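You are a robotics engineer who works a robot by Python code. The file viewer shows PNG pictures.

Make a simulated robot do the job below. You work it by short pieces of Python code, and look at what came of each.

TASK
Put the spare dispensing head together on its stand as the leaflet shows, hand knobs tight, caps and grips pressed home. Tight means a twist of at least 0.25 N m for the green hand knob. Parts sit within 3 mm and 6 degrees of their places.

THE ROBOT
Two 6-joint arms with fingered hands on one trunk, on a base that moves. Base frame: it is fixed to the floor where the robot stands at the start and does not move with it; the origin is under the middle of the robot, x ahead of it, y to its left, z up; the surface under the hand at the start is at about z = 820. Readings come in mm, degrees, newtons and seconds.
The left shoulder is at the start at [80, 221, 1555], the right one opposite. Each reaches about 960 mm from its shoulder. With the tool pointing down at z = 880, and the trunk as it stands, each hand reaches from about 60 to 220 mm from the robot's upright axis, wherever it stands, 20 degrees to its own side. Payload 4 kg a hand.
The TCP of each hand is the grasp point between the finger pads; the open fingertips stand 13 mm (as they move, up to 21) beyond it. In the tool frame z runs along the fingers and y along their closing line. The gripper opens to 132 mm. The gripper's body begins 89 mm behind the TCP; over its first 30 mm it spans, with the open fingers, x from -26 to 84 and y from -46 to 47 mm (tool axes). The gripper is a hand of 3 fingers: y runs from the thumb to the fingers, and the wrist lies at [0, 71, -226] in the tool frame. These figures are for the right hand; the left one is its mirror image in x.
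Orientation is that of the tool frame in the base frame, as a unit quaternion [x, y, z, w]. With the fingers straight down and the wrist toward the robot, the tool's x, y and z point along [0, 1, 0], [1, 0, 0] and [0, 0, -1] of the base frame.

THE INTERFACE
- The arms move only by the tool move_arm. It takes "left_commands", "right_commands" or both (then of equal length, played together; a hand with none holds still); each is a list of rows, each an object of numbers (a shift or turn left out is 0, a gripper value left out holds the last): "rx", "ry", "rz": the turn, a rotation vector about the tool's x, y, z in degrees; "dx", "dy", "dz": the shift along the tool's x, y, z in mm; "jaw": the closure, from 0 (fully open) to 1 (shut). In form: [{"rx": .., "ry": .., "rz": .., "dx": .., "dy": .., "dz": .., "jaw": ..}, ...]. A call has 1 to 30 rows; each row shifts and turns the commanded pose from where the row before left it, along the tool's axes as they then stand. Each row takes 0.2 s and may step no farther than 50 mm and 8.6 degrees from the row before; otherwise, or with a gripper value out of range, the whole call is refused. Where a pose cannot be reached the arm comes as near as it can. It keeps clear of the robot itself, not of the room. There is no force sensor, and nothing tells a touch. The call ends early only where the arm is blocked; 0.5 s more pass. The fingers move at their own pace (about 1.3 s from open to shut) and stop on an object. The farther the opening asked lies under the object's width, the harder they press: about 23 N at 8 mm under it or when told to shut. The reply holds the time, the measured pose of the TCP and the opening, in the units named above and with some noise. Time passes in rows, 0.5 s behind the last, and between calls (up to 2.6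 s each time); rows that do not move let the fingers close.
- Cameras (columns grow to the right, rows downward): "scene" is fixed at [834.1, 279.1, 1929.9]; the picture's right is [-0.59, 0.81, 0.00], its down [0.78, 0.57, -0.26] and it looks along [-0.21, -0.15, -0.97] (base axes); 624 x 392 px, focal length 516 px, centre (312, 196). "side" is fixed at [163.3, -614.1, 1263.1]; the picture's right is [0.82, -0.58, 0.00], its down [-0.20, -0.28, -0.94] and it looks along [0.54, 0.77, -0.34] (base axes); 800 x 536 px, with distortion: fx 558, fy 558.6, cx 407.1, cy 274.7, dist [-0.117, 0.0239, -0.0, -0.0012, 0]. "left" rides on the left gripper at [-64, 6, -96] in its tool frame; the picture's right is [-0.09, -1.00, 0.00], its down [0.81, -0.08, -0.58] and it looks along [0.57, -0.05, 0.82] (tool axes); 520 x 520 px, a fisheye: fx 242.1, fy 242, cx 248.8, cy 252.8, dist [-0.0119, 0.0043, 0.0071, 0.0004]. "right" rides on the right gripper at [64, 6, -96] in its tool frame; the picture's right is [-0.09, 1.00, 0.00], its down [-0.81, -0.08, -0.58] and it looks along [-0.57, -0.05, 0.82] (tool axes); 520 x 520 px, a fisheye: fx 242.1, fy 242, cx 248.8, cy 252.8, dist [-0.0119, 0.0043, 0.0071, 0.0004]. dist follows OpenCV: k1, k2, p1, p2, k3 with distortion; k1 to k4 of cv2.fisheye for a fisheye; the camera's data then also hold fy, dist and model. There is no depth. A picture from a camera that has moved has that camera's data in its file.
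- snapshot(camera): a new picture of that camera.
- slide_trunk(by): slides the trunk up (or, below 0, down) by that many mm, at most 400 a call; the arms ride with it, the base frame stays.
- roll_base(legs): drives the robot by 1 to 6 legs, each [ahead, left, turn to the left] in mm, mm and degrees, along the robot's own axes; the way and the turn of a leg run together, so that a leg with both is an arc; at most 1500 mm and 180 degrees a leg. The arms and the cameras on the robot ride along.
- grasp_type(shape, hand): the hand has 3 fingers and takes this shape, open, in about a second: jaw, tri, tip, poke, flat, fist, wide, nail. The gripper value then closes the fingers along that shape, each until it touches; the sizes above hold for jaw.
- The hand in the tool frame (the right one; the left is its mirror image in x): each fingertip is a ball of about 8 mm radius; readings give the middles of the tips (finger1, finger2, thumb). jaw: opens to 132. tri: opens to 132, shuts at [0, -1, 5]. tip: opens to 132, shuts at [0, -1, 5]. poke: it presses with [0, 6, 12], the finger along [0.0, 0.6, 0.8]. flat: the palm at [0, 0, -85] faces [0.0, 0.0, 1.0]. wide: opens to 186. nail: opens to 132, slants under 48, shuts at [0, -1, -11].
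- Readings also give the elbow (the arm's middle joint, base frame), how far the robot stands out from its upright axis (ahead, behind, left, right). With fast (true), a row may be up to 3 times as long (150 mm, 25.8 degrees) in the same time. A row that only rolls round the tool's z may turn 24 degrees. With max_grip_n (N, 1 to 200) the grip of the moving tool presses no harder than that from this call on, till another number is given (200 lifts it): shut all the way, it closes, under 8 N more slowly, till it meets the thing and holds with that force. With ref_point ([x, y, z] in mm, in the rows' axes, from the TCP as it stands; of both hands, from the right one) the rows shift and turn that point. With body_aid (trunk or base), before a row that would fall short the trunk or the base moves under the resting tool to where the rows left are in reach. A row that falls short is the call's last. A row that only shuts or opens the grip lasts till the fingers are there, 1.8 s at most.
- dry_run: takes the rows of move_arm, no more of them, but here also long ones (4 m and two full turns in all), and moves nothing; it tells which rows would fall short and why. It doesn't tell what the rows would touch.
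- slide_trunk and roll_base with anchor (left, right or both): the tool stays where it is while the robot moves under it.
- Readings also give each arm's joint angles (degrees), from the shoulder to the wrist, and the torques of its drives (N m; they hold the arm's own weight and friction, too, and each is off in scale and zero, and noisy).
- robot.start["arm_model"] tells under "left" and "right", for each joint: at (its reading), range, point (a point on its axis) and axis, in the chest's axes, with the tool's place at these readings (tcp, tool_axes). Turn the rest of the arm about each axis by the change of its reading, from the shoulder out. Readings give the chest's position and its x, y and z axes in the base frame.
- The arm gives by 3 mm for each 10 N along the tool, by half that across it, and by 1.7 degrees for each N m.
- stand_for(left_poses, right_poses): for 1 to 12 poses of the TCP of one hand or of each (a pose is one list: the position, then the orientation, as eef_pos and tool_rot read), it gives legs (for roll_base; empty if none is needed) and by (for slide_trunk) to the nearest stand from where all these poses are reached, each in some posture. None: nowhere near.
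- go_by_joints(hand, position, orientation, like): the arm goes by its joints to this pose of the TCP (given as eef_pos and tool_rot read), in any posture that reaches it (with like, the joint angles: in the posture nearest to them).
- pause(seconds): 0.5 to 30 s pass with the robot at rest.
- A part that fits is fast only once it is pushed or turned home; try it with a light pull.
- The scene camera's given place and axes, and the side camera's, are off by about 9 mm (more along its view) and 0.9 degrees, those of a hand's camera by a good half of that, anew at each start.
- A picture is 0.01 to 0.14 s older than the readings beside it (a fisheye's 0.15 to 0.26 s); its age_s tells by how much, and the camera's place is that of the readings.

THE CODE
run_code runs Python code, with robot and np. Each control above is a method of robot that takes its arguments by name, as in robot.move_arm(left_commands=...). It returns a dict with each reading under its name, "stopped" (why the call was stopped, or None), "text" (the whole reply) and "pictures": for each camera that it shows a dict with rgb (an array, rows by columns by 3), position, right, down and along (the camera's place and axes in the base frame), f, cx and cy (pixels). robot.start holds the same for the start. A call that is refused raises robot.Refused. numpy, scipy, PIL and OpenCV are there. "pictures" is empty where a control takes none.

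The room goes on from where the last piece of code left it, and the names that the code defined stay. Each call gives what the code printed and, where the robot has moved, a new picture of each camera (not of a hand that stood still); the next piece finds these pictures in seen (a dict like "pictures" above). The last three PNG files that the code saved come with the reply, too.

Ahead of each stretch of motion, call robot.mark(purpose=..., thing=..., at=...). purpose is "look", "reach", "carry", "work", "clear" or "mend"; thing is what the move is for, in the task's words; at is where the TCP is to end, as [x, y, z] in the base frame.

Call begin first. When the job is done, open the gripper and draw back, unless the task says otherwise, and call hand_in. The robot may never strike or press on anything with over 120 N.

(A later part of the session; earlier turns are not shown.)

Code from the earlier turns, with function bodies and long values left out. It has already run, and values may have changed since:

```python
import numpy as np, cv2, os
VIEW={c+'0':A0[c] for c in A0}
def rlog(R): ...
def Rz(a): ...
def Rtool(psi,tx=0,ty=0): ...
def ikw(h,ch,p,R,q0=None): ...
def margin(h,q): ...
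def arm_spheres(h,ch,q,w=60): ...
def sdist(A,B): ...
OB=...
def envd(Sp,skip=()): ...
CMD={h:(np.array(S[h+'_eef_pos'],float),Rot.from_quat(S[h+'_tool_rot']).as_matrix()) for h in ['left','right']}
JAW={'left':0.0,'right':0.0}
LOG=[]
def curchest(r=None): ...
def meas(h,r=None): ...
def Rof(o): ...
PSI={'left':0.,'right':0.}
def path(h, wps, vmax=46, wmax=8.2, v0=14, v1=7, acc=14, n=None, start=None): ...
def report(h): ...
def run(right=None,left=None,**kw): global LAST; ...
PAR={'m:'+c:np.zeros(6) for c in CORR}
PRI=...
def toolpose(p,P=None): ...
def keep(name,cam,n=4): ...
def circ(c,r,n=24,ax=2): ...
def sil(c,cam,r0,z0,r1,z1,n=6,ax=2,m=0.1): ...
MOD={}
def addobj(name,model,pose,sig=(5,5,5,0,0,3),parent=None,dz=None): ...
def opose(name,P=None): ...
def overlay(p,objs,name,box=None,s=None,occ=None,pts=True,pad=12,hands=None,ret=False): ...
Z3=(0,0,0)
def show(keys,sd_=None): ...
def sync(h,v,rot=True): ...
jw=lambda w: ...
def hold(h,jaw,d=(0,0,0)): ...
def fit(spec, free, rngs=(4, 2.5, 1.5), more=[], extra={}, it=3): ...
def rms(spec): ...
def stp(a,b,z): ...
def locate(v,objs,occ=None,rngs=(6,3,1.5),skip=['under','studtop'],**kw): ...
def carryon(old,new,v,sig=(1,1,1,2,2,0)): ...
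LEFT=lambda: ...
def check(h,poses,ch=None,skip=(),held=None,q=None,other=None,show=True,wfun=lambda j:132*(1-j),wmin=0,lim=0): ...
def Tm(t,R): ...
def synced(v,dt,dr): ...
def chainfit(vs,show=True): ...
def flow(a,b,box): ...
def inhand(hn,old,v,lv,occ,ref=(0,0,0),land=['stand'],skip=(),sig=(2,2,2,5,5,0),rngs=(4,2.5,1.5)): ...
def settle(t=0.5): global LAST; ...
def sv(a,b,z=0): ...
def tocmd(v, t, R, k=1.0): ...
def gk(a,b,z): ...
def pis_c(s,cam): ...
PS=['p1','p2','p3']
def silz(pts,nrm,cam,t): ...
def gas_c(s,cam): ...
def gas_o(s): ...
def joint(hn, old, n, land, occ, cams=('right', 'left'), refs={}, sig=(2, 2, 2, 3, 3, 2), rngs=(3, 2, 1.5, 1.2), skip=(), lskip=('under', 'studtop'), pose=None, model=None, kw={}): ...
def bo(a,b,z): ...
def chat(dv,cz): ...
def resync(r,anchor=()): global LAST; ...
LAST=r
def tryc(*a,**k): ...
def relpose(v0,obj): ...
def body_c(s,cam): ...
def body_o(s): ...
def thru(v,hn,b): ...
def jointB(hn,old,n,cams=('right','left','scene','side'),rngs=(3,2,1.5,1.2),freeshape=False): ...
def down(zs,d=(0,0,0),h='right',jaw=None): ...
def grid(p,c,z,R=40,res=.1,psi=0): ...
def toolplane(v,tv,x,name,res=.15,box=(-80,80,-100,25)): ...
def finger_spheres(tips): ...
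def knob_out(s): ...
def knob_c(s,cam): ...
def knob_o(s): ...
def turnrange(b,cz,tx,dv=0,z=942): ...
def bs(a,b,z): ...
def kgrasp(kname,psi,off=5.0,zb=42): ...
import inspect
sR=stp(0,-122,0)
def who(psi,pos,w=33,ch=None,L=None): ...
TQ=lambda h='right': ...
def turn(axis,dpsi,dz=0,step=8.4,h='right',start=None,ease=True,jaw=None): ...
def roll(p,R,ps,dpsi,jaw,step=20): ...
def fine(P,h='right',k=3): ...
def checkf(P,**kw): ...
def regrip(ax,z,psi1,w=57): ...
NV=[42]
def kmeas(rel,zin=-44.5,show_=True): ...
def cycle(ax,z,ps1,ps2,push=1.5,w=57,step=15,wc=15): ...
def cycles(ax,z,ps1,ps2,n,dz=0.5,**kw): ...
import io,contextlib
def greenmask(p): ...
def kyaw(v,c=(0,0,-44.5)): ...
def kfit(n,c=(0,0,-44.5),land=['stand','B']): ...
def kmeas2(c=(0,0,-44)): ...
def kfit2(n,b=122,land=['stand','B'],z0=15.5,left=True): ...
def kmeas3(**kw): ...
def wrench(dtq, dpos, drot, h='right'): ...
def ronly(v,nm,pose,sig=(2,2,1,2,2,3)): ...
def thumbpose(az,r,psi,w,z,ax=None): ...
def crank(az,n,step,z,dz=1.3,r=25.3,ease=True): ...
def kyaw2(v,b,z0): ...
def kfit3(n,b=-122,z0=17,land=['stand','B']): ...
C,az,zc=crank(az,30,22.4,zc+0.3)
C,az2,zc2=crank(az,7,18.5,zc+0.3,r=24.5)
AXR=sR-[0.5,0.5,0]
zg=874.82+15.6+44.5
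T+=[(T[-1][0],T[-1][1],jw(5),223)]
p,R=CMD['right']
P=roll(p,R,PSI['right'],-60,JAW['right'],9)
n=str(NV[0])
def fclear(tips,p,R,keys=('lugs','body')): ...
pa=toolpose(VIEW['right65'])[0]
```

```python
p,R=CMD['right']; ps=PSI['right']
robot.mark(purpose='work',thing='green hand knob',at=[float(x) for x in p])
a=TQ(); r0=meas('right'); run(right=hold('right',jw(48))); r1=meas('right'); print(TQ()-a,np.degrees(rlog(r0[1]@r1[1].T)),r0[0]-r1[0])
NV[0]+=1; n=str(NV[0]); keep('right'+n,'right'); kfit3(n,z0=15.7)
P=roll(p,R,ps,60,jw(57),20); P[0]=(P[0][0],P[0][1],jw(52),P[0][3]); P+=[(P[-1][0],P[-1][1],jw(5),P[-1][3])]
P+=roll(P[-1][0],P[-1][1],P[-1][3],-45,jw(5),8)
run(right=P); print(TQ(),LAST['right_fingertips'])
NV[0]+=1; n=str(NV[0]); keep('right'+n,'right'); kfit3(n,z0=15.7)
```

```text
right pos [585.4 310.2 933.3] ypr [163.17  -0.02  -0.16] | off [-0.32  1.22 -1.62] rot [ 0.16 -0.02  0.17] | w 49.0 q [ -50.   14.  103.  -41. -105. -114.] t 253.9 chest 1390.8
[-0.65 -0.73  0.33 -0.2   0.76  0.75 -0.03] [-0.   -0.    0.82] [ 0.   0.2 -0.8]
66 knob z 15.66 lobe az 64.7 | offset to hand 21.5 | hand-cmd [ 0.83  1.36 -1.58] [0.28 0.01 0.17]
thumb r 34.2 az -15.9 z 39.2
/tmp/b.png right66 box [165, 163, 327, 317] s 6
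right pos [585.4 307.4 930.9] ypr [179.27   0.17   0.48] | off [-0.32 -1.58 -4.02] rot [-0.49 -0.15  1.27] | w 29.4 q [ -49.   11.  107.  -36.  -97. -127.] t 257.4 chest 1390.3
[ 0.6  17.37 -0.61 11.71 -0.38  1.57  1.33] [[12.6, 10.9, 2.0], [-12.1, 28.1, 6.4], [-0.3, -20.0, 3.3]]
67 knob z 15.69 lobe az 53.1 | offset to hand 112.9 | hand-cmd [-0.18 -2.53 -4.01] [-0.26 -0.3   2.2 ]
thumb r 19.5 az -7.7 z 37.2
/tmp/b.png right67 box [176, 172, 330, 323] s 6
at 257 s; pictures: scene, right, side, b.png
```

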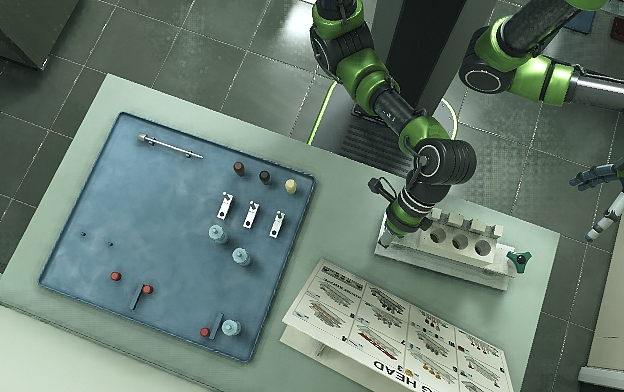

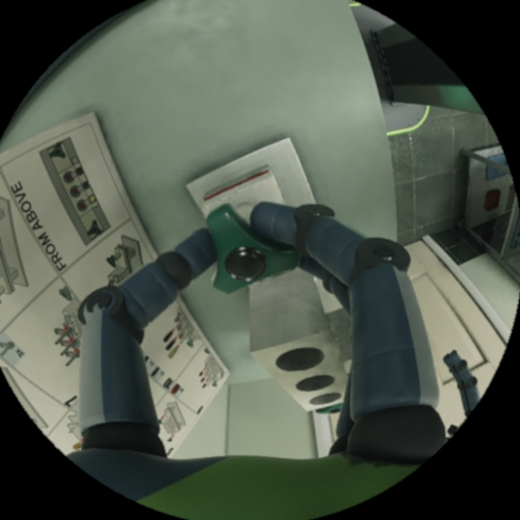

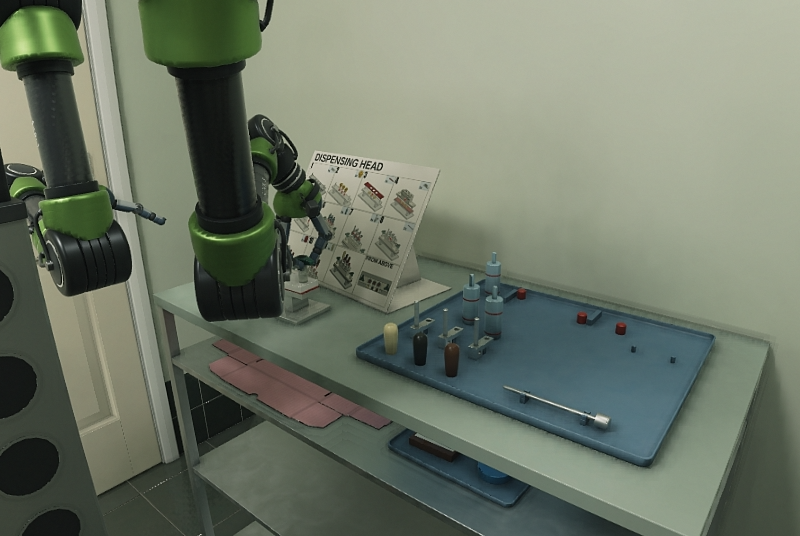

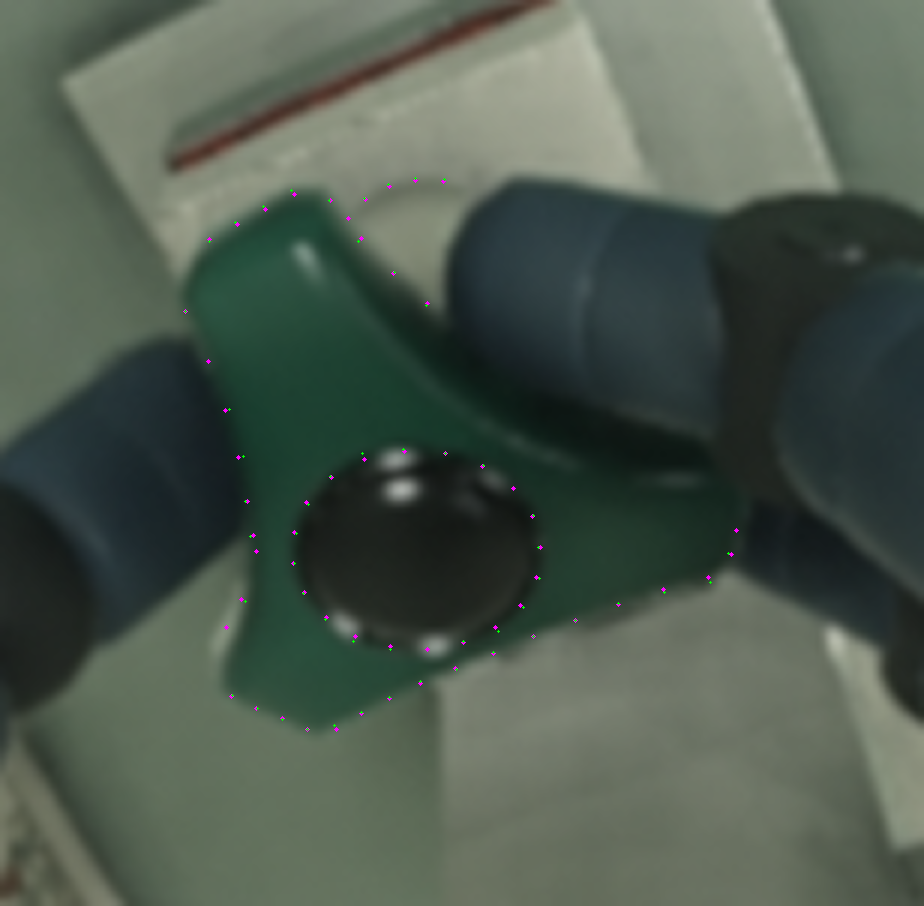

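```python
robot.mark(purpose='clear',thing='green hand knob',at=[float(x) for x in CMD['right'][0]])
a=TQ(); r0=meas('right'); run(right=hold('right',jw(56))); r1=meas('right'); print(TQ()-a,np.degrees(rlog(r0[1]@r1[1].T)),r0[0]-r1[0])
wrench(a-TQ(),r0[0]-r1[0],np.degrees(rlog(r0[1]@r1[1].T)))
NV[0]+=1; n=str(NV[0]); keep('right'+n,'right'); keep('left'+n,'left',8); kfit3(n,z0=15.7)
for b in [(240,175,325,300),(258,280,320,345)]: print('left cam flow',flow(VIEW['left58']['rgb'],VIEW['left'+n]['rgb'],b))
keep('scene'+n,'scene',8); print(flow(VIEW['scene58']['rgb'],VIEW['scene'+n]['rgb'],(450,225,535,292)))
```

```text
right pos [586.2 309.4 933.5] ypr [178.22   0.16   0.16] | off [ 0.48  0.42 -1.42] rot [-0.16 -0.16  0.22] | w 56.2 q [ -49.   12.  107.  -36.  -98. -126.] t 259.0 chest 1390.2
[ 0.84 -5.12  0.34 -2.87 -0.08 -1.2  -1.21] [-0.33  0.01  1.05] [-0.8 -2.  -2.6]
torques [ 0.21 -5.13 -5.51 -0.47  0.21  0.57] sd [2.06 2.95 1.58 0.69 0.54 0.29]
give [ -5.33 -13.33  -8.67  -0.19   0.     0.62] sd [2.67 2.67 1.33 0.15 0.15 0.15]
both [-0.89 -6.98 -6.97 -0.13 -0.05  0.64] sd [1.02 0.94 0.99 0.14 0.14 0.11]
68 knob z 16.06 lobe az 53.9 | offset to hand 115.5 | hand-cmd [ 0.88  1.19 -1.29] [ 0.01 -0.05  0.34]
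thumb r 37.5 az -1.5 z 38.2
/tmp/b.png right68 box [176, 164, 330, 315] s 6
left cam flow [ 0.02 -0.04]
left cam flow [-0.09 -0.6 ]
[ 0.12 -0.01]
at 259 s; pictures: scene, right, side, b.png
```

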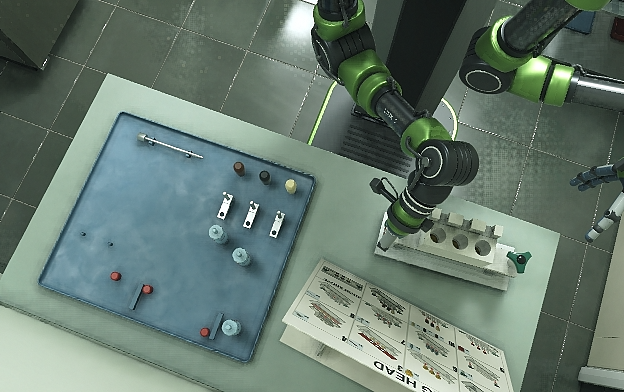

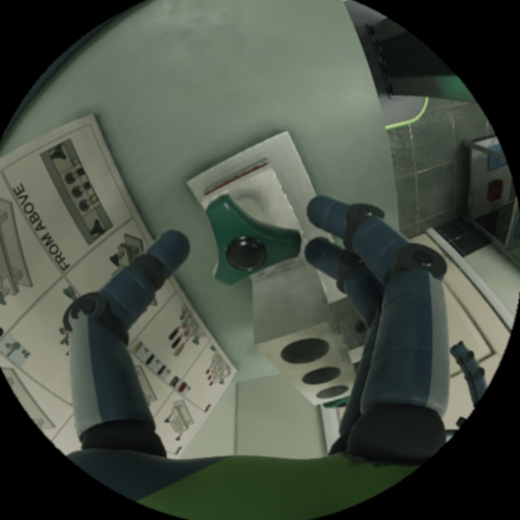

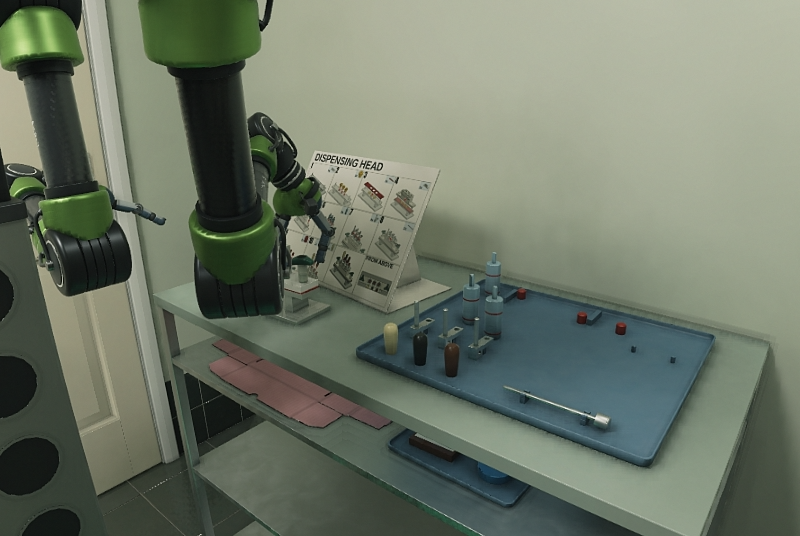

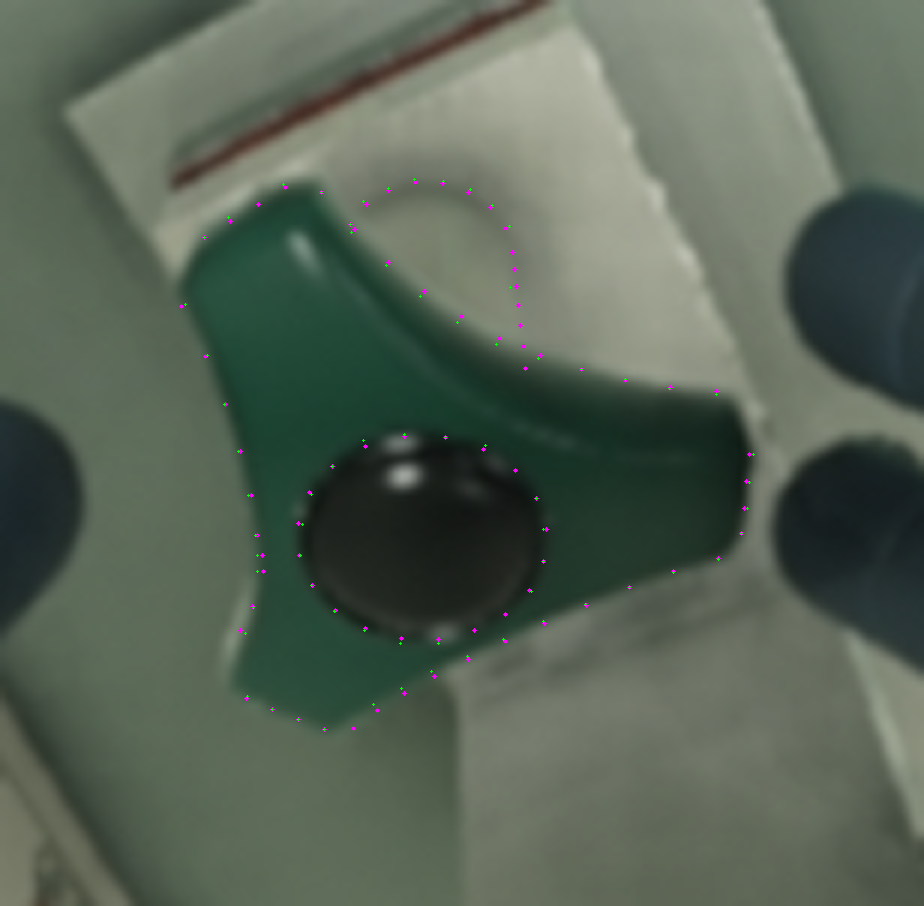

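```python
print(set((r['right_shape']) for r,_ in LOG))
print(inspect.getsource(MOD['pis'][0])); print(dict(zip(MOD['pis'][2],PAR['s:pis'].round(2))), PRI['s:pis'][1])
for k in PS: print(k,opose(k)[0])
OB['kR']=('c',sR.copy(),25.5,927,941); OB['kRh']=('c',sR.copy(),9,890,930)
ch=curchest()
for k in PS:
    t=opose(k)[0]
    for ps_ in (135,150,165,180):
        q,e=ikw('right',ch,t+[0,0,92],Rtool(ps_)); d=envd(arm_spheres('right',ch,q,40),skip=(k,k+'s','table')); m=min(d,key=d.get)
        print(k,ps_,q.round(0),round(e,1),margin('right',q).min().round(0),m,round(d[m]))
for b in (-44,0,44):
  for ps_ in (185,200,215):
    for z in (982,1050):
        pp=stp(0,b,0); pp[2]=z; q,e=ikw('right',ch,pp,Rtool(ps_)); print(b,ps_,z,q.round(0),margin('right',q).min().round(0),round(sdist(arm_spheres('right',ch,q,40),LEFT())))
keep('side68','side',8); overlay(VIEW['side68'],PS,'/tmp/a.png',pts=False); overlay(VIEW['scene68'],PS,'/tmp/b.png',pts=False)
```

```text
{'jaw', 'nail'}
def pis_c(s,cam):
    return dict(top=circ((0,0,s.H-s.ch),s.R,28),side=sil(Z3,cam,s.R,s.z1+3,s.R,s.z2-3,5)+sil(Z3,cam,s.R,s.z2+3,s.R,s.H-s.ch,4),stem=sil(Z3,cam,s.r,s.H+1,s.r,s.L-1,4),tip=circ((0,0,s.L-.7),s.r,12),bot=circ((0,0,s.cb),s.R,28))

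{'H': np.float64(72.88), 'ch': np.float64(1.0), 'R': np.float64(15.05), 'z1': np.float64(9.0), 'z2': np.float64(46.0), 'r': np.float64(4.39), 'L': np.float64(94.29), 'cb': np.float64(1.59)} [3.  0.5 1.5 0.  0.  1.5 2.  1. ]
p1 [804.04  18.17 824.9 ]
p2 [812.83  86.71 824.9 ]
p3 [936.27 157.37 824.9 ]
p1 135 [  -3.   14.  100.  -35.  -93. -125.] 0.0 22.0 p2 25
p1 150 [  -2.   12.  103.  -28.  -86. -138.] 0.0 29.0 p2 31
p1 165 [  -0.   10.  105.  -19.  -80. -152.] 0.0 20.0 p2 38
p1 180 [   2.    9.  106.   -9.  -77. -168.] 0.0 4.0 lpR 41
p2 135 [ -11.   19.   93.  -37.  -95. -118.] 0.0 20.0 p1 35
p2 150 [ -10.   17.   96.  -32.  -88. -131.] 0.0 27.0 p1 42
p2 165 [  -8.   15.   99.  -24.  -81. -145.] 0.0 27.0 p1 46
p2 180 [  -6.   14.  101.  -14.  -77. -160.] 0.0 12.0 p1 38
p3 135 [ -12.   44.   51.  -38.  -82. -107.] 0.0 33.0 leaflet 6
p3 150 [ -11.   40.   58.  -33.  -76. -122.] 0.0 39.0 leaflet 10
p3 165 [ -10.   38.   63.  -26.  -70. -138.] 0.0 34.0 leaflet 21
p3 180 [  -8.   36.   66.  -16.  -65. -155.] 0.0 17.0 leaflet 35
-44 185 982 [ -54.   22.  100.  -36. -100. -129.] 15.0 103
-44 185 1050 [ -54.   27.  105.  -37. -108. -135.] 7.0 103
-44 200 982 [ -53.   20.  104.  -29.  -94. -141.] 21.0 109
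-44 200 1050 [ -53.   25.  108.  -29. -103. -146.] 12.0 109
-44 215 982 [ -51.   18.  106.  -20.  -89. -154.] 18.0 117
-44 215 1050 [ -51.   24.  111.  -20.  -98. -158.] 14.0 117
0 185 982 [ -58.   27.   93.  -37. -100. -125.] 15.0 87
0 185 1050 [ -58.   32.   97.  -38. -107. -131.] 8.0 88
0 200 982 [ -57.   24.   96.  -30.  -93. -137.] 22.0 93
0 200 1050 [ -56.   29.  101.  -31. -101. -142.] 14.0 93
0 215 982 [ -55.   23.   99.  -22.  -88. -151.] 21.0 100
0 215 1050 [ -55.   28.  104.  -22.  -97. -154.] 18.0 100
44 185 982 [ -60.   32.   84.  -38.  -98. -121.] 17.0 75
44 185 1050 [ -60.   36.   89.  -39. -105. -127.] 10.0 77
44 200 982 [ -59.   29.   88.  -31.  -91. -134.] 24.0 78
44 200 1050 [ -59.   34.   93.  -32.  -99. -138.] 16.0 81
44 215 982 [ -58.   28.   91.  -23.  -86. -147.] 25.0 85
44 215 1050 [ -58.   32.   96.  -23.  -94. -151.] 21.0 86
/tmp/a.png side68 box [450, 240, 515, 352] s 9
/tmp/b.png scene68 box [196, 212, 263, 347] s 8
at 259 s; pictures: a.png, b.png
```

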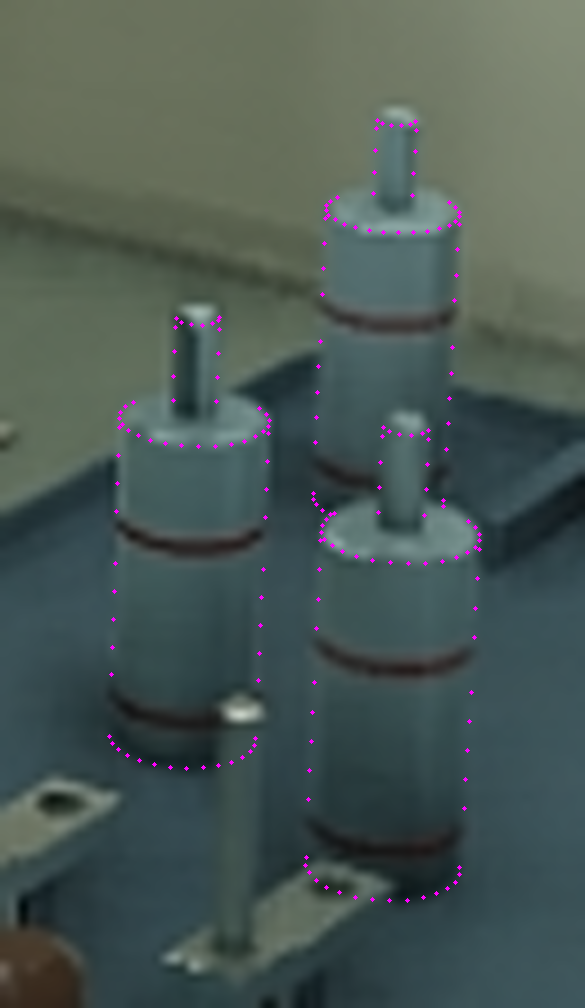

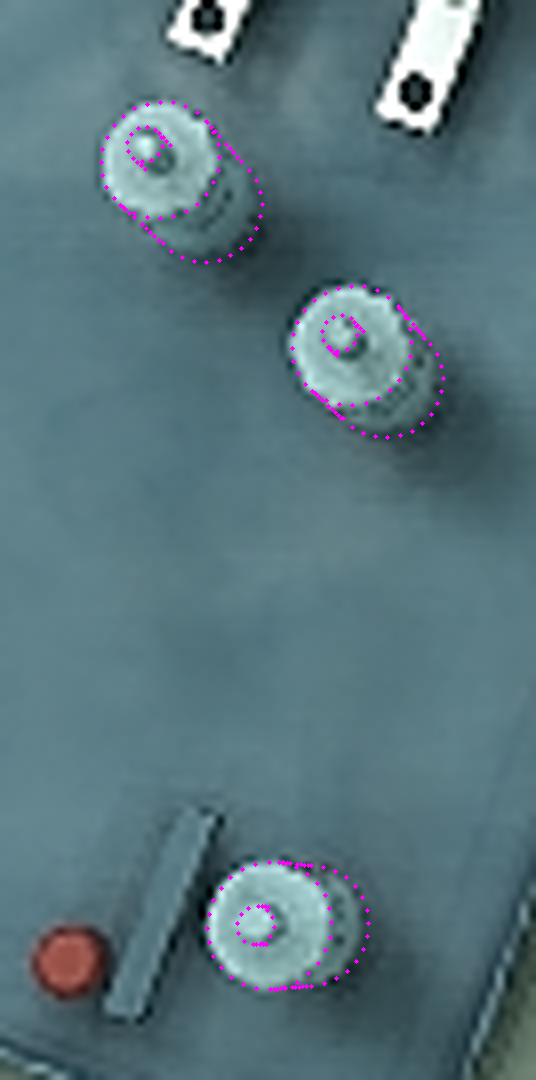

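```python
t=opose('p2')[0]; g=t+[0,0,93]
p0=CMD['right'][0]
W=[(p0+[0,0,24],178,None),(p0+[22,-26,52],178,None),((720,165,985),172,None),(g+[0,0,32],168,None)]
P=path('right',W,v0=12,v1=8)
check('right',P,other=LEFT(),wmin=56)
check('right',[(P[-1][0],P[-1][1],0,168)],wmin=132,q=ikw('right',curchest(),P[-1][0],P[-1][1])[0])
robot.mark(purpose='reach',thing='piston',at=[float(x) for x in g])
run(right=P)
LAST=robot.grasp_type(shape='tri',hand='right'); JAW['right']=0.0; report('right'); print(LAST['right_fingertips'],LAST['right_shape'])
keep('right69','right')
PRI['s:pis']=(PAR['s:pis'].copy(),np.array([3,.5,1.5,0,0,1.5,4,1]))
sp=locate('right69',['p1','p2'],PS,rngs=(4,2.5,1.5))
overlay(VIEW['right69'],PS,'/tmp/b.png',box=(130,60,330,300))
```

```text
right 11 rows; ik err 0.0 margin (12.7, 'row', 1, 'J', 4) dq 6 qend [  -8.   16.  103.  -22.  -85. -150.] [('kR', (3.7, 0)), ('lugs', (15.2, 0)), ('body', (21.8, 0)), ('kRh', (23.5, 0)), ('p2s', (29.7, 9))]
right 1 rows; ik err 0.0 margin (22.2, 'row', 0, 'J', 5) dq 0 qend [  -8.   16.  103.  -22.  -85. -150.] [('lpL', (54.7, 0)), ('lpM', (65.5, 0)), ('p2s', (66.5, 0)), ('p2', (66.7, 0)), ('p1', (85.7, 0))]
right pos [813.2  87.6 948.9] ypr [168.39   0.22  -0.27] | off [ 0.37  0.89 -1.  ] rot [ 0.22 -0.27  0.39] | w 56.2 q [  -8.   16.  104.  -21.  -85. -150.] t 261.8 chest 1391.1
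right pos [813.3  87.6 948.9] ypr [168.3    0.31  -0.19] | off [ 0.47  0.89 -1.  ] rot [ 0.13 -0.34  0.3 ] | w 131.7 q [  -8.   16.  104.  -22.  -85. -150.] t 262.7 chest 1391.1
[[12.2, 73.3, 6.7], [-11.8, 72.3, 6.0], [-0.2, -73.6, 4.7]] tri
right69 tool [813.79  88.23 950.5 ] [168.38   0.23  -0.22] -cmd [0.96 1.52 0.6 ] [ 0.17 -0.27  0.38] adj [-0.13  0.22  0.79 -0.04  0.    0.01] sd [0.13 0.13 0.26]
{('right69', 'p1'): (55, 0.48), ('right69', 'p2'): (56, 0.56)}
/tmp/b.png right69 box [130, 60, 330, 300] s 4
at 263 s; pictures: scene, right, side, b.png
```

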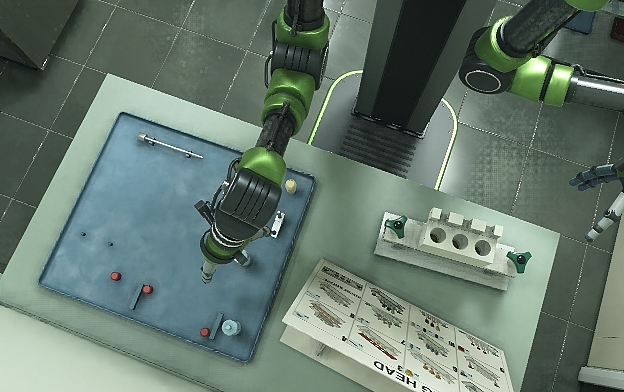

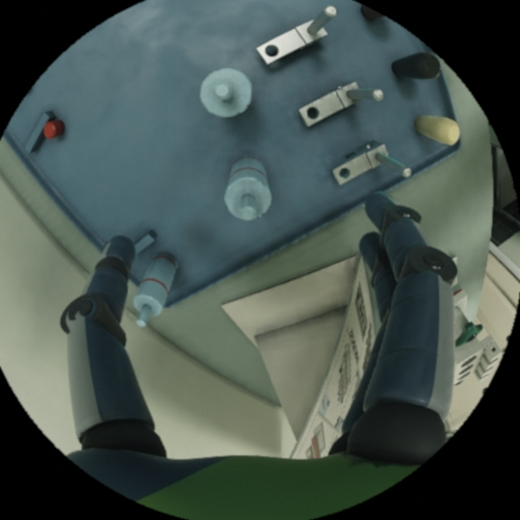

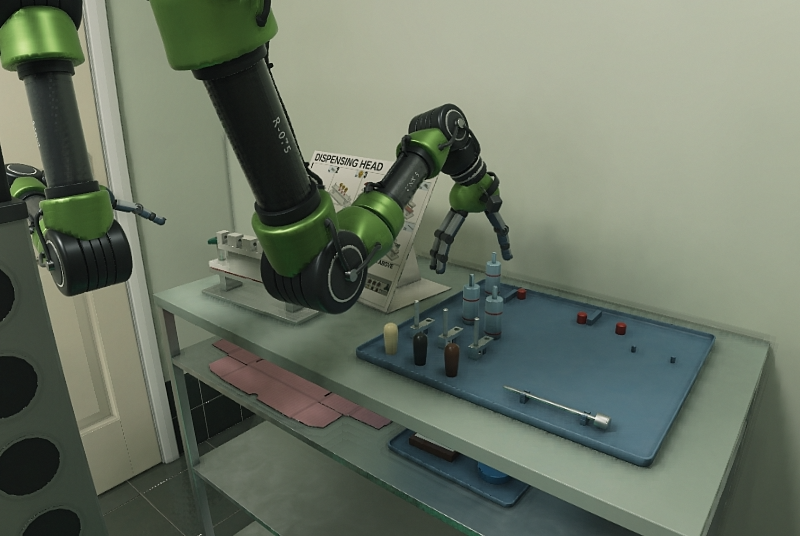

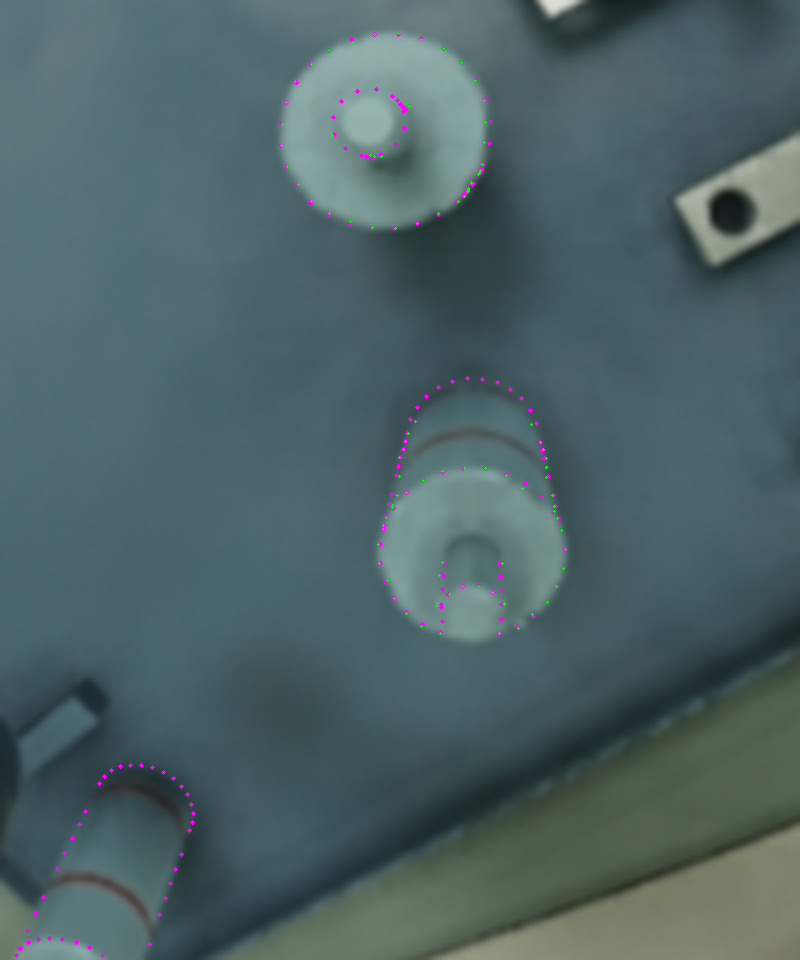

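```python
pc,o=tocmd('right69',g,Rtool(168.4),k=0.9); print(pc,o)
p0=CMD['right'][0]; R=Rof(o)
P=[(p0+(pc-p0)*s,R,jw(w),o[0]) for s,w in [(.06,110),(.2,88),(.42,66),(.66,46),(.87,30),(1,22)]]
robot.mark(purpose='reach',thing='piston',at=[float(x) for x in g])
run(right=P); print(LAST['right_fingertips'])
keep('right70','right')
sp=locate('right70',['p1','p2'],PS,rngs=(3,2,1.5))
overlay(VIEW['right70'],PS,'/tmp/b.png',box=(170,150,330,310))
```

```text
[811.97  85.34 917.36] [168.02  -0.23   0.22]
right pos [812.6  86.  917.2] ypr [168.23  -0.16   0.02] | off [ 0.63  0.66 -0.16] rot [ 0.19 -0.11  0.21] | w 28.6 q [  -8.   14.  101.  -22.  -81. -148.] t 264.5 chest 1391.1
[[11.7, 23.2, 5.7], [-11.9, 22.9, 4.6], [-0.3, -24.9, 4.9]]
right70 tool [812.58  86.74 917.43] [168.45  -0.13   0.13] -cmd [0.61 1.4  0.07] [ 0.07 -0.11  0.43] adj [-0.1   0.32  0.21 -0.08  0.06  0.12] sd [0.08 0.07 0.19]
{('right70', 'p1'): (41, 0.64), ('right70', 'p2'): (58, 0.64)}
/tmp/b.png right70 box [170, 150, 330, 310] s 6
at 265 s; pictures: scene, right, side, b.png
```

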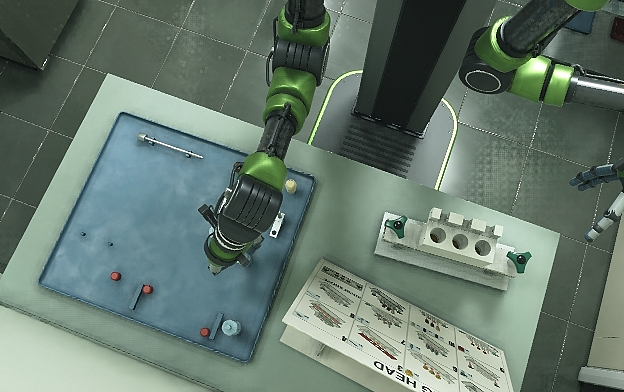

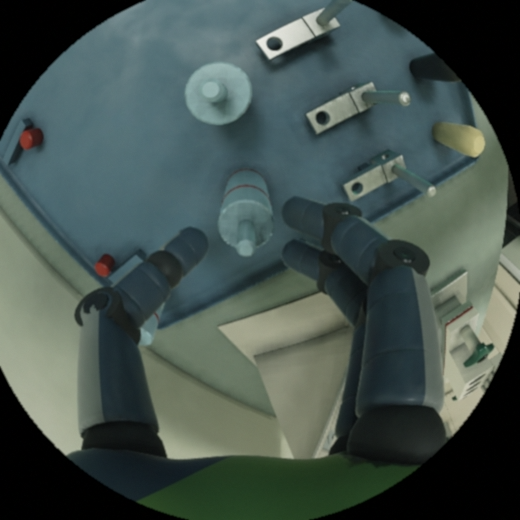

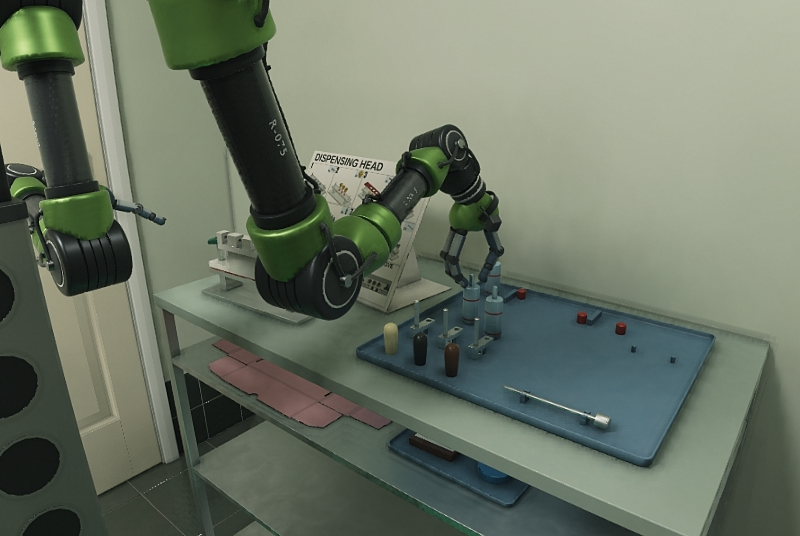

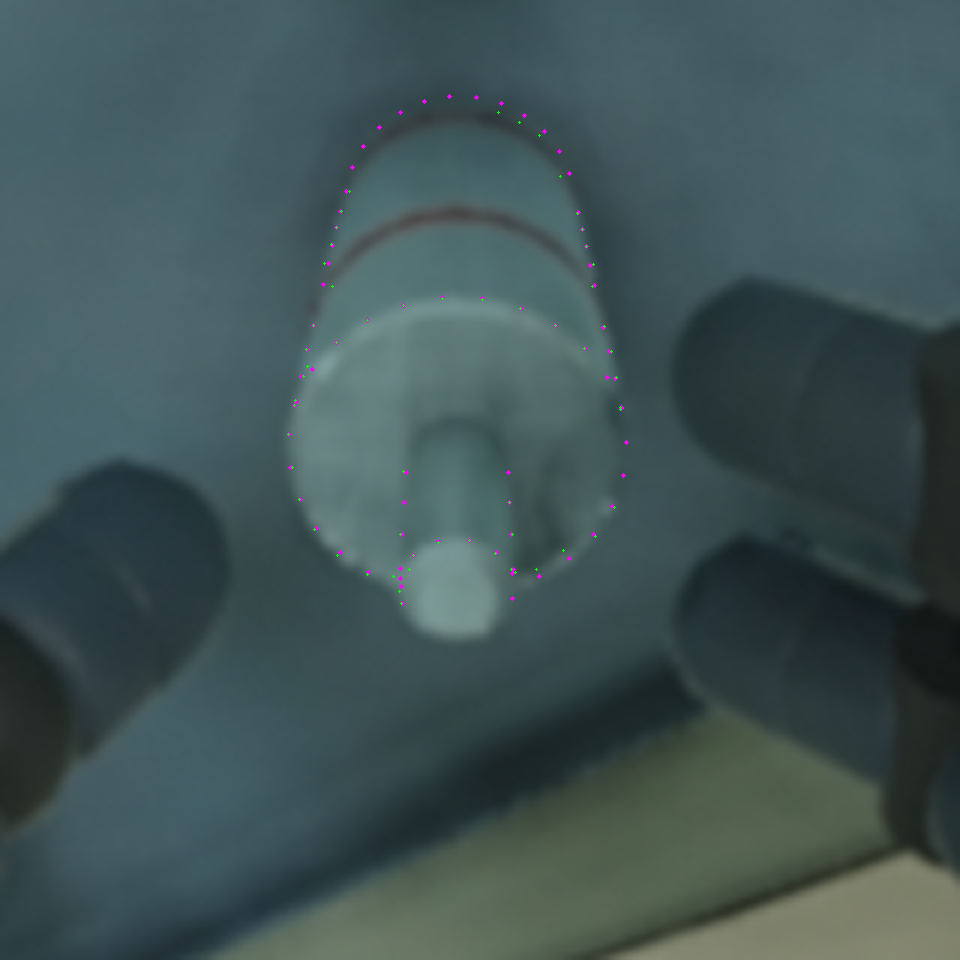

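```python
run(right=hold('right',jw(12))); print(LAST['right_fingertips'])
keep('right71','right')
overlay(VIEW['right71'],PS,'/tmp/b.png',box=(170,150,330,310),pts=False)
```

```text
right pos [812.6  86.1 917.3] ypr [168.23  -0.16   0.02] | off [ 0.63  0.76 -0.06] rot [ 0.19 -0.11  0.21] | w 13.2 q [  -8.   14.  101.  -22.  -81. -148.] t 265.7 chest 1391.1
[[10.9, 12.4, 4.6], [-12.7, 13.3, 4.9], [0.3, -14.0, 2.2]]
/tmp/b.png right71 box [170, 150, 330, 310] s 6
at 266 s; pictures: scene, right, side, b.png
```

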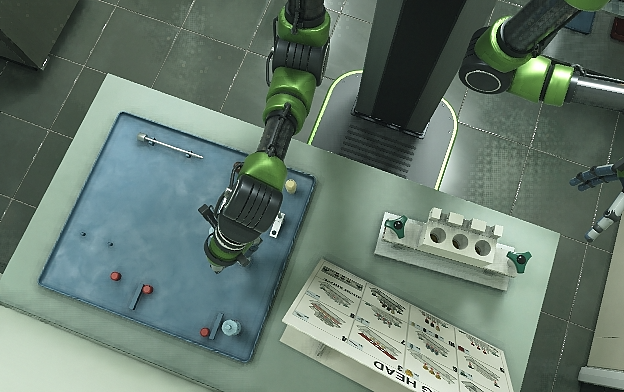

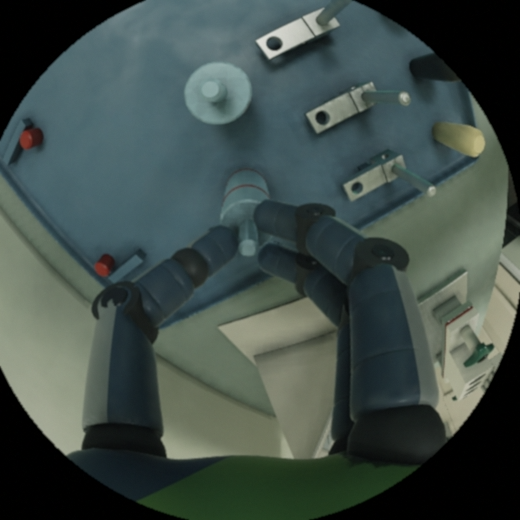

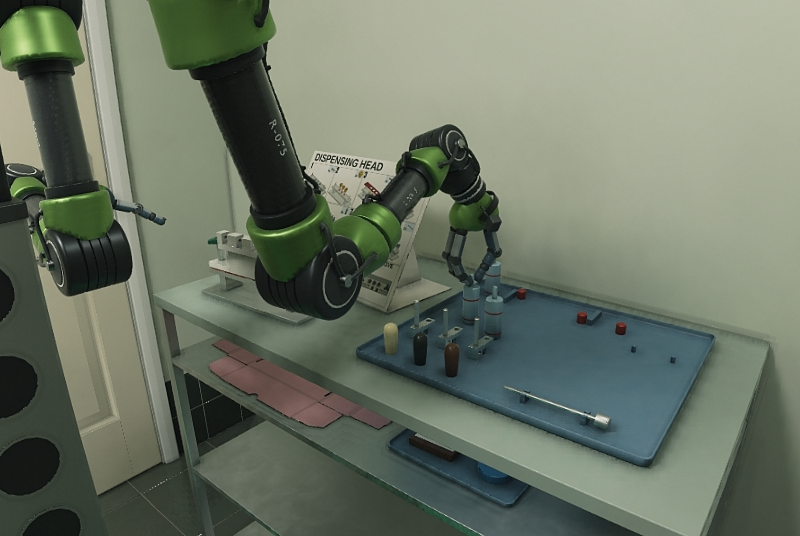

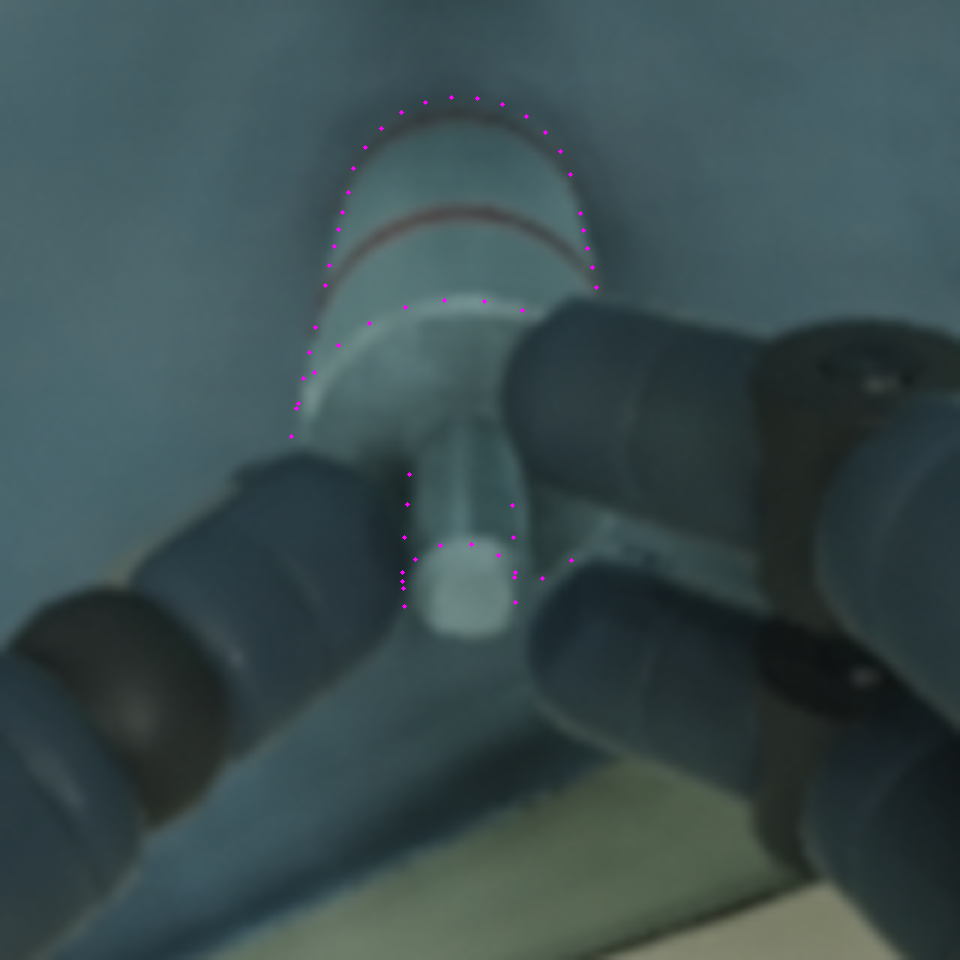

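```python
with contextlib.redirect_stdout(io.StringIO()): locate('right71',['p1'],PS,rngs=(2,1.5))
PRI['o:p2']=(PAR['o:p2'].copy(),np.array([2,2,0,1,1,0]))
sp=[('right71','p2',dict(occ=PS))]; G,sd_=fit(sp,['o:p2'],(3,2,1.5)); show(['o:p2'],sd_)
t=opose('p2')[0]; g=t+[0,0,70]-Rz(168.4)[:,0]*1.5
pc,o=tocmd('right70',g,Rtool(168.4),k=0.9); print(pc)
p0=CMD['right'][0]; R=CMD['right'][1]; ps=PSI['right']
P=hold('right',jw(44))+[(p0+(pc-p0)*s,R,jw(44),ps) for s in (.3,.72,1)]
P+=[(pc,R,jw(10),ps)]
robot.mark(purpose='reach',thing='piston',at=[float(x) for x in g])
run(right=P,max_grip_n=10); print(LAST['right_fingertips'])
keep('right72','right'); addobj('hp','pis',[1.5,0,-70,0,0,0],(2,2,1,2,2,0),'right72')
G,sd_=fit([('right72','hp',dict(occ=['hp']))],['o:hp'],(4,2.5,1.5)); show(['o:hp'],sd_)
overlay(VIEW['right72'],['hp'],'/tmp/b.png',box=(170,150,330,310))
```

```text
o:p2 [812.87  86.73   0.    -0.48  -0.55   0.  ] [0.23 0.44 0.31 0.17]
[813.8   85.17 894.84]
right pos [814.1  85.7 895.4] ypr [168.23  -0.16   0.02] | off [0.3  0.53 0.56] rot [ 0.19 -0.11  0.21] | w 23.3 q [  -8.   13.   98.  -22.  -78. -147.] t 268.4 chest 1391.1
[[11.6, 19.4, 4.7], [-12.0, 19.8, 5.4], [0.1, -18.7, 3.7]]
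o:hp [  0.45  -1.8  -69.81  -1.18   0.93   0.  ] [0.19 0.31 0.38 0.23 0.14]
/tmp/b.png right72 box [170, 150, 330, 310] s 6
at 268 s; pictures: scene, right, side, b.png
```

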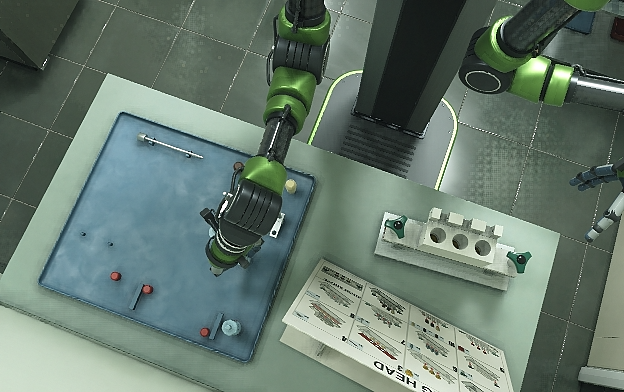

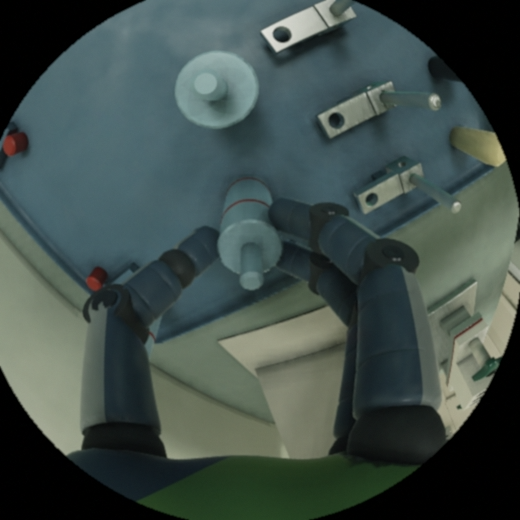

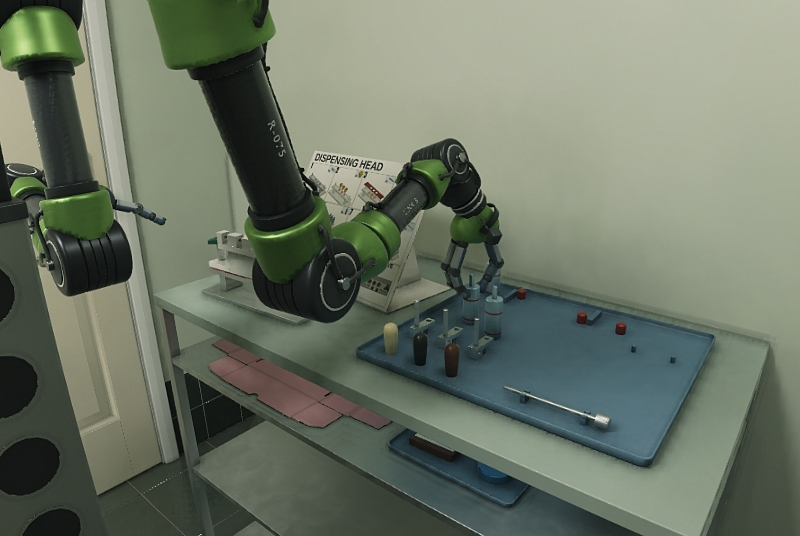

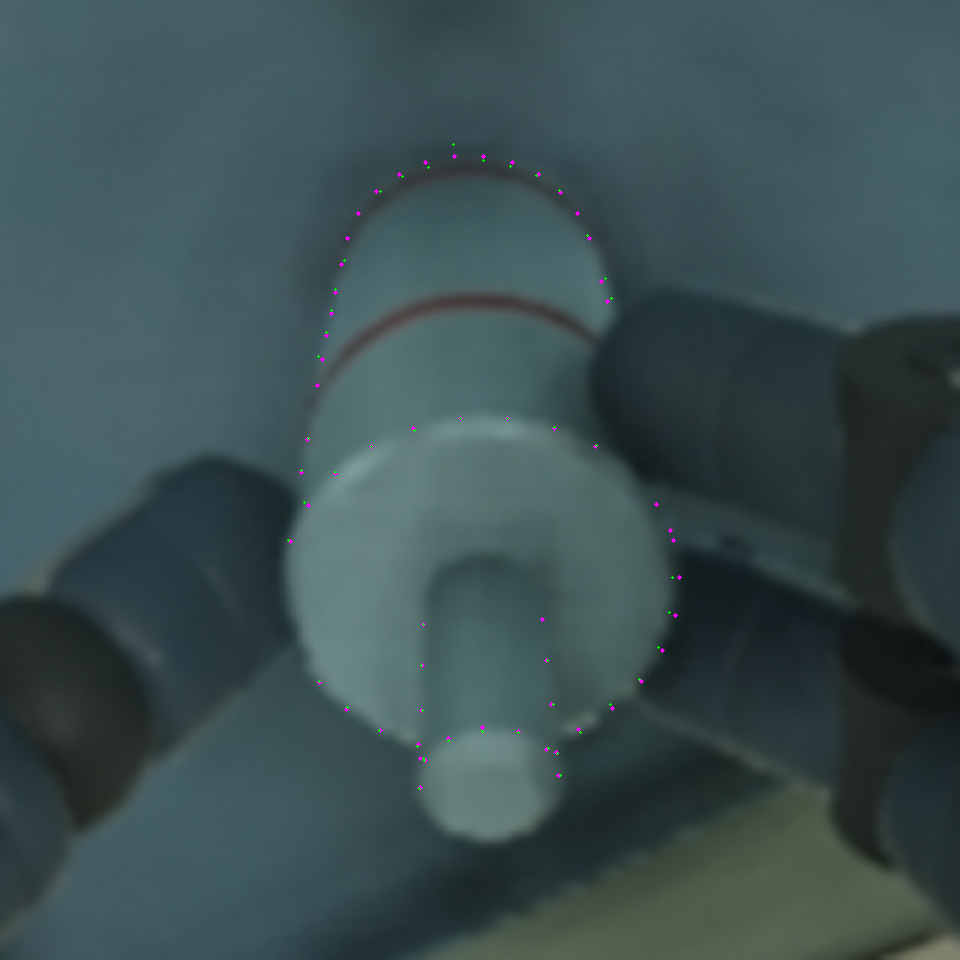

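```python
def pis_c(s,cam):
    d=dict(top=circ((0,0,s.H-s.ch),s.R,36),side=sil(Z3,cam,s.R,s.z1+4,s.R,s.z2-4,7)+sil(Z3,cam,s.R,s.z2+4,s.R,s.H-s.ch,5),stem=sil(Z3,cam,s.r,s.H+1,s.r,s.L-1,4),tip=circ((0,0,s.L-.7),s.r,14),bot=circ((0,0,s.cb),s.R,28))
    return d
old=MOD['pis']; MOD['pis']=(pis_c,old[1],old[2])
PAR['o:p2'][3:5]=0; PRI['o:p2']=(PAR['o:p2'].copy(),np.array([2,2,0,0,0,0]))
sp=[(v,o,dict(occ=PS,skip=('bot',))) for v in ('right69','right70') for o in ('p1','p2')]+[('right72','p1',dict(occ=['p1','hp'],skip=('bot',))),('right72','hp',dict(occ=['p1','hp'],skip=('bot',)))]+[('side68',o,dict(occ=PS)) for o in PS]+[('scene68',o,dict(occ=PS)) for o in PS]
ex={'v:'+v:(np.zeros(6),np.array([.7,.7,.7,.12,.12,.12])) for v in ('right69','right70','right72')}
G,sd_=fit(sp,['s:pis','o:hp','o:p1','o:p2']+list(ex),(3,2,1.5),extra=ex); show(['s:pis','o:hp','o:p1','o:p2'],sd_); rms(sp)
OB.pop('p2'); OB.pop('p2s')
HP=np.array([[0,1.5,z,15] for z in (0,14,28,42,55)])
def abovebore(b,psi,hp,gap=5):
    a=PAR['o:'+hp]; t=bs(0,b,70+gap); return t-Rz(psi)@a[:3]
tgt=abovebore(-44,200,'hp'); print(tgt)
p0=CMD['right'][0]
W=[(p0+[0,0,22],PSI['right'],None),(p0+[-30,22,92],172,None),((680,200,1025),186,None),(tgt+[22,-52,12],198,None),(tgt,200,None)]
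P=path('right',W,v0=10,v1=8)
check('right',P,held=HP,other=LEFT(),skip=('table',),wmin=24)
robot.mark(purpose='carry',thing='piston',at=[float(x) for x in tgt-[0,0,35]])
run(right=P); settle(); print(LAST['right_fingertips'])
for cam in ('right','left'): keep(cam+'73',cam)
sp=joint('hp73','hp','73',['stand','B'],['stand','B'],refs={'top':(0,0,70)},sig=(1.5,1.5,1,2,2,0))
overlay(VIEW['right73'],['hp73','B'],'/tmp/c.png',box=(180,130,320,310))
overlay(VIEW['left73'],['hp73','B'],'/tmp/a.png',box=(280,270,400,380),hands=[VIEW['left73'],VIEW['right73']])
```

```text
s:pis {'H': 73.18, 'ch': 1.0, 'R': 14.82, 'z1': 9.0, 'z2': 46.0, 'r': 4.48, 'L': 94.85, 'cb': 1.33}
o:hp [  0.55  -0.42 -69.13  -0.75   0.9    0.  ] [0.22 0.56 0.4  0.37 0.16]
o:p1 [803.85  17.95   0.     0.     0.     0.  ] [0.14 0.15]
o:p2 [812.69  85.9    0.     0.     0.     0.  ] [0.14 0.17]
{('right69', 'p1'): (69, 0.46), ('right69', 'p2'): (66, 0.48), ('right70', 'p1'): (49, 0.5), ('right70', 'p2'): (65, 0.55), ('right72', 'p1'): (45, 0.51), ('right72', 'hp'): (54, 0.44), ('side68', 'p1'): (80, 0.6), ('side68', 'p2'): (74, 0.51), ('side68', 'p3'): (69, 0.46), ('scene68', 'p1'): (95, 0.67), ('scene68', 'p2'): (97, 0.61), ('scene68', 'p3'): (96, 0.64)}
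[ 560.55  382.8  1022.51]
right 13 rows; ik err 0.0 margin (12.7, 'row', 8, 'J', 4) dq 6 qend [ -53.   23.  107.  -29.  -99. -144.] [('body', (4.1, 12)), ('lugs', (10.1, 12)), ('kR', (22.7, 8)), ('kRh', (34.6, 9)), ('p1', (37.6, 0))]
right pos [ 560.5  383.8 1019. ] ypr [200.2    0.2    0.28] | off [-0.05  1.   -3.51] rot [-0.2  -0.28  0.2 ] | w 23.4 q [ -54.   22.  107.  -30.  -99. -144.] t 271.8 chest 1389.6
[[11.5, 18.3, 4.8], [-12.1, 18.8, 5.6], [0.7, -19.7, 4.0]]
o:hp73 [  1.23  -0.43 -69.27  -0.7   -0.01   0.  ] [0.18 0.18 0.25 0.15 0.14]
{('right73', 'stand'): (26, 0.36), ('right73', 'B'): (147, 0.41), ('right73', 'hp73'): (53, 0.4), ('left73', 'stand'): (68, 0.36), ('left73', 'B'): (231, 0.44), ('left73', 'hp73'): (44, 0.29)}
right73 -cmd [ 0.4   0.64 -1.34] [-0.18 -0.05  0.54]
hp73 tilt [ 0.03 -0.51] yaw -179.28 {'origin': array([  0.06, -43.67,  77.08]), 'top': array([  0.1 , -44.29, 147.07])}
/tmp/c.png right73 box [180, 130, 320, 310] s 6
/tmp/a.png left73 box [280, 270, 400, 380] s 9
at 272 s; pictures: scene, right, side, c.png, a.png
```

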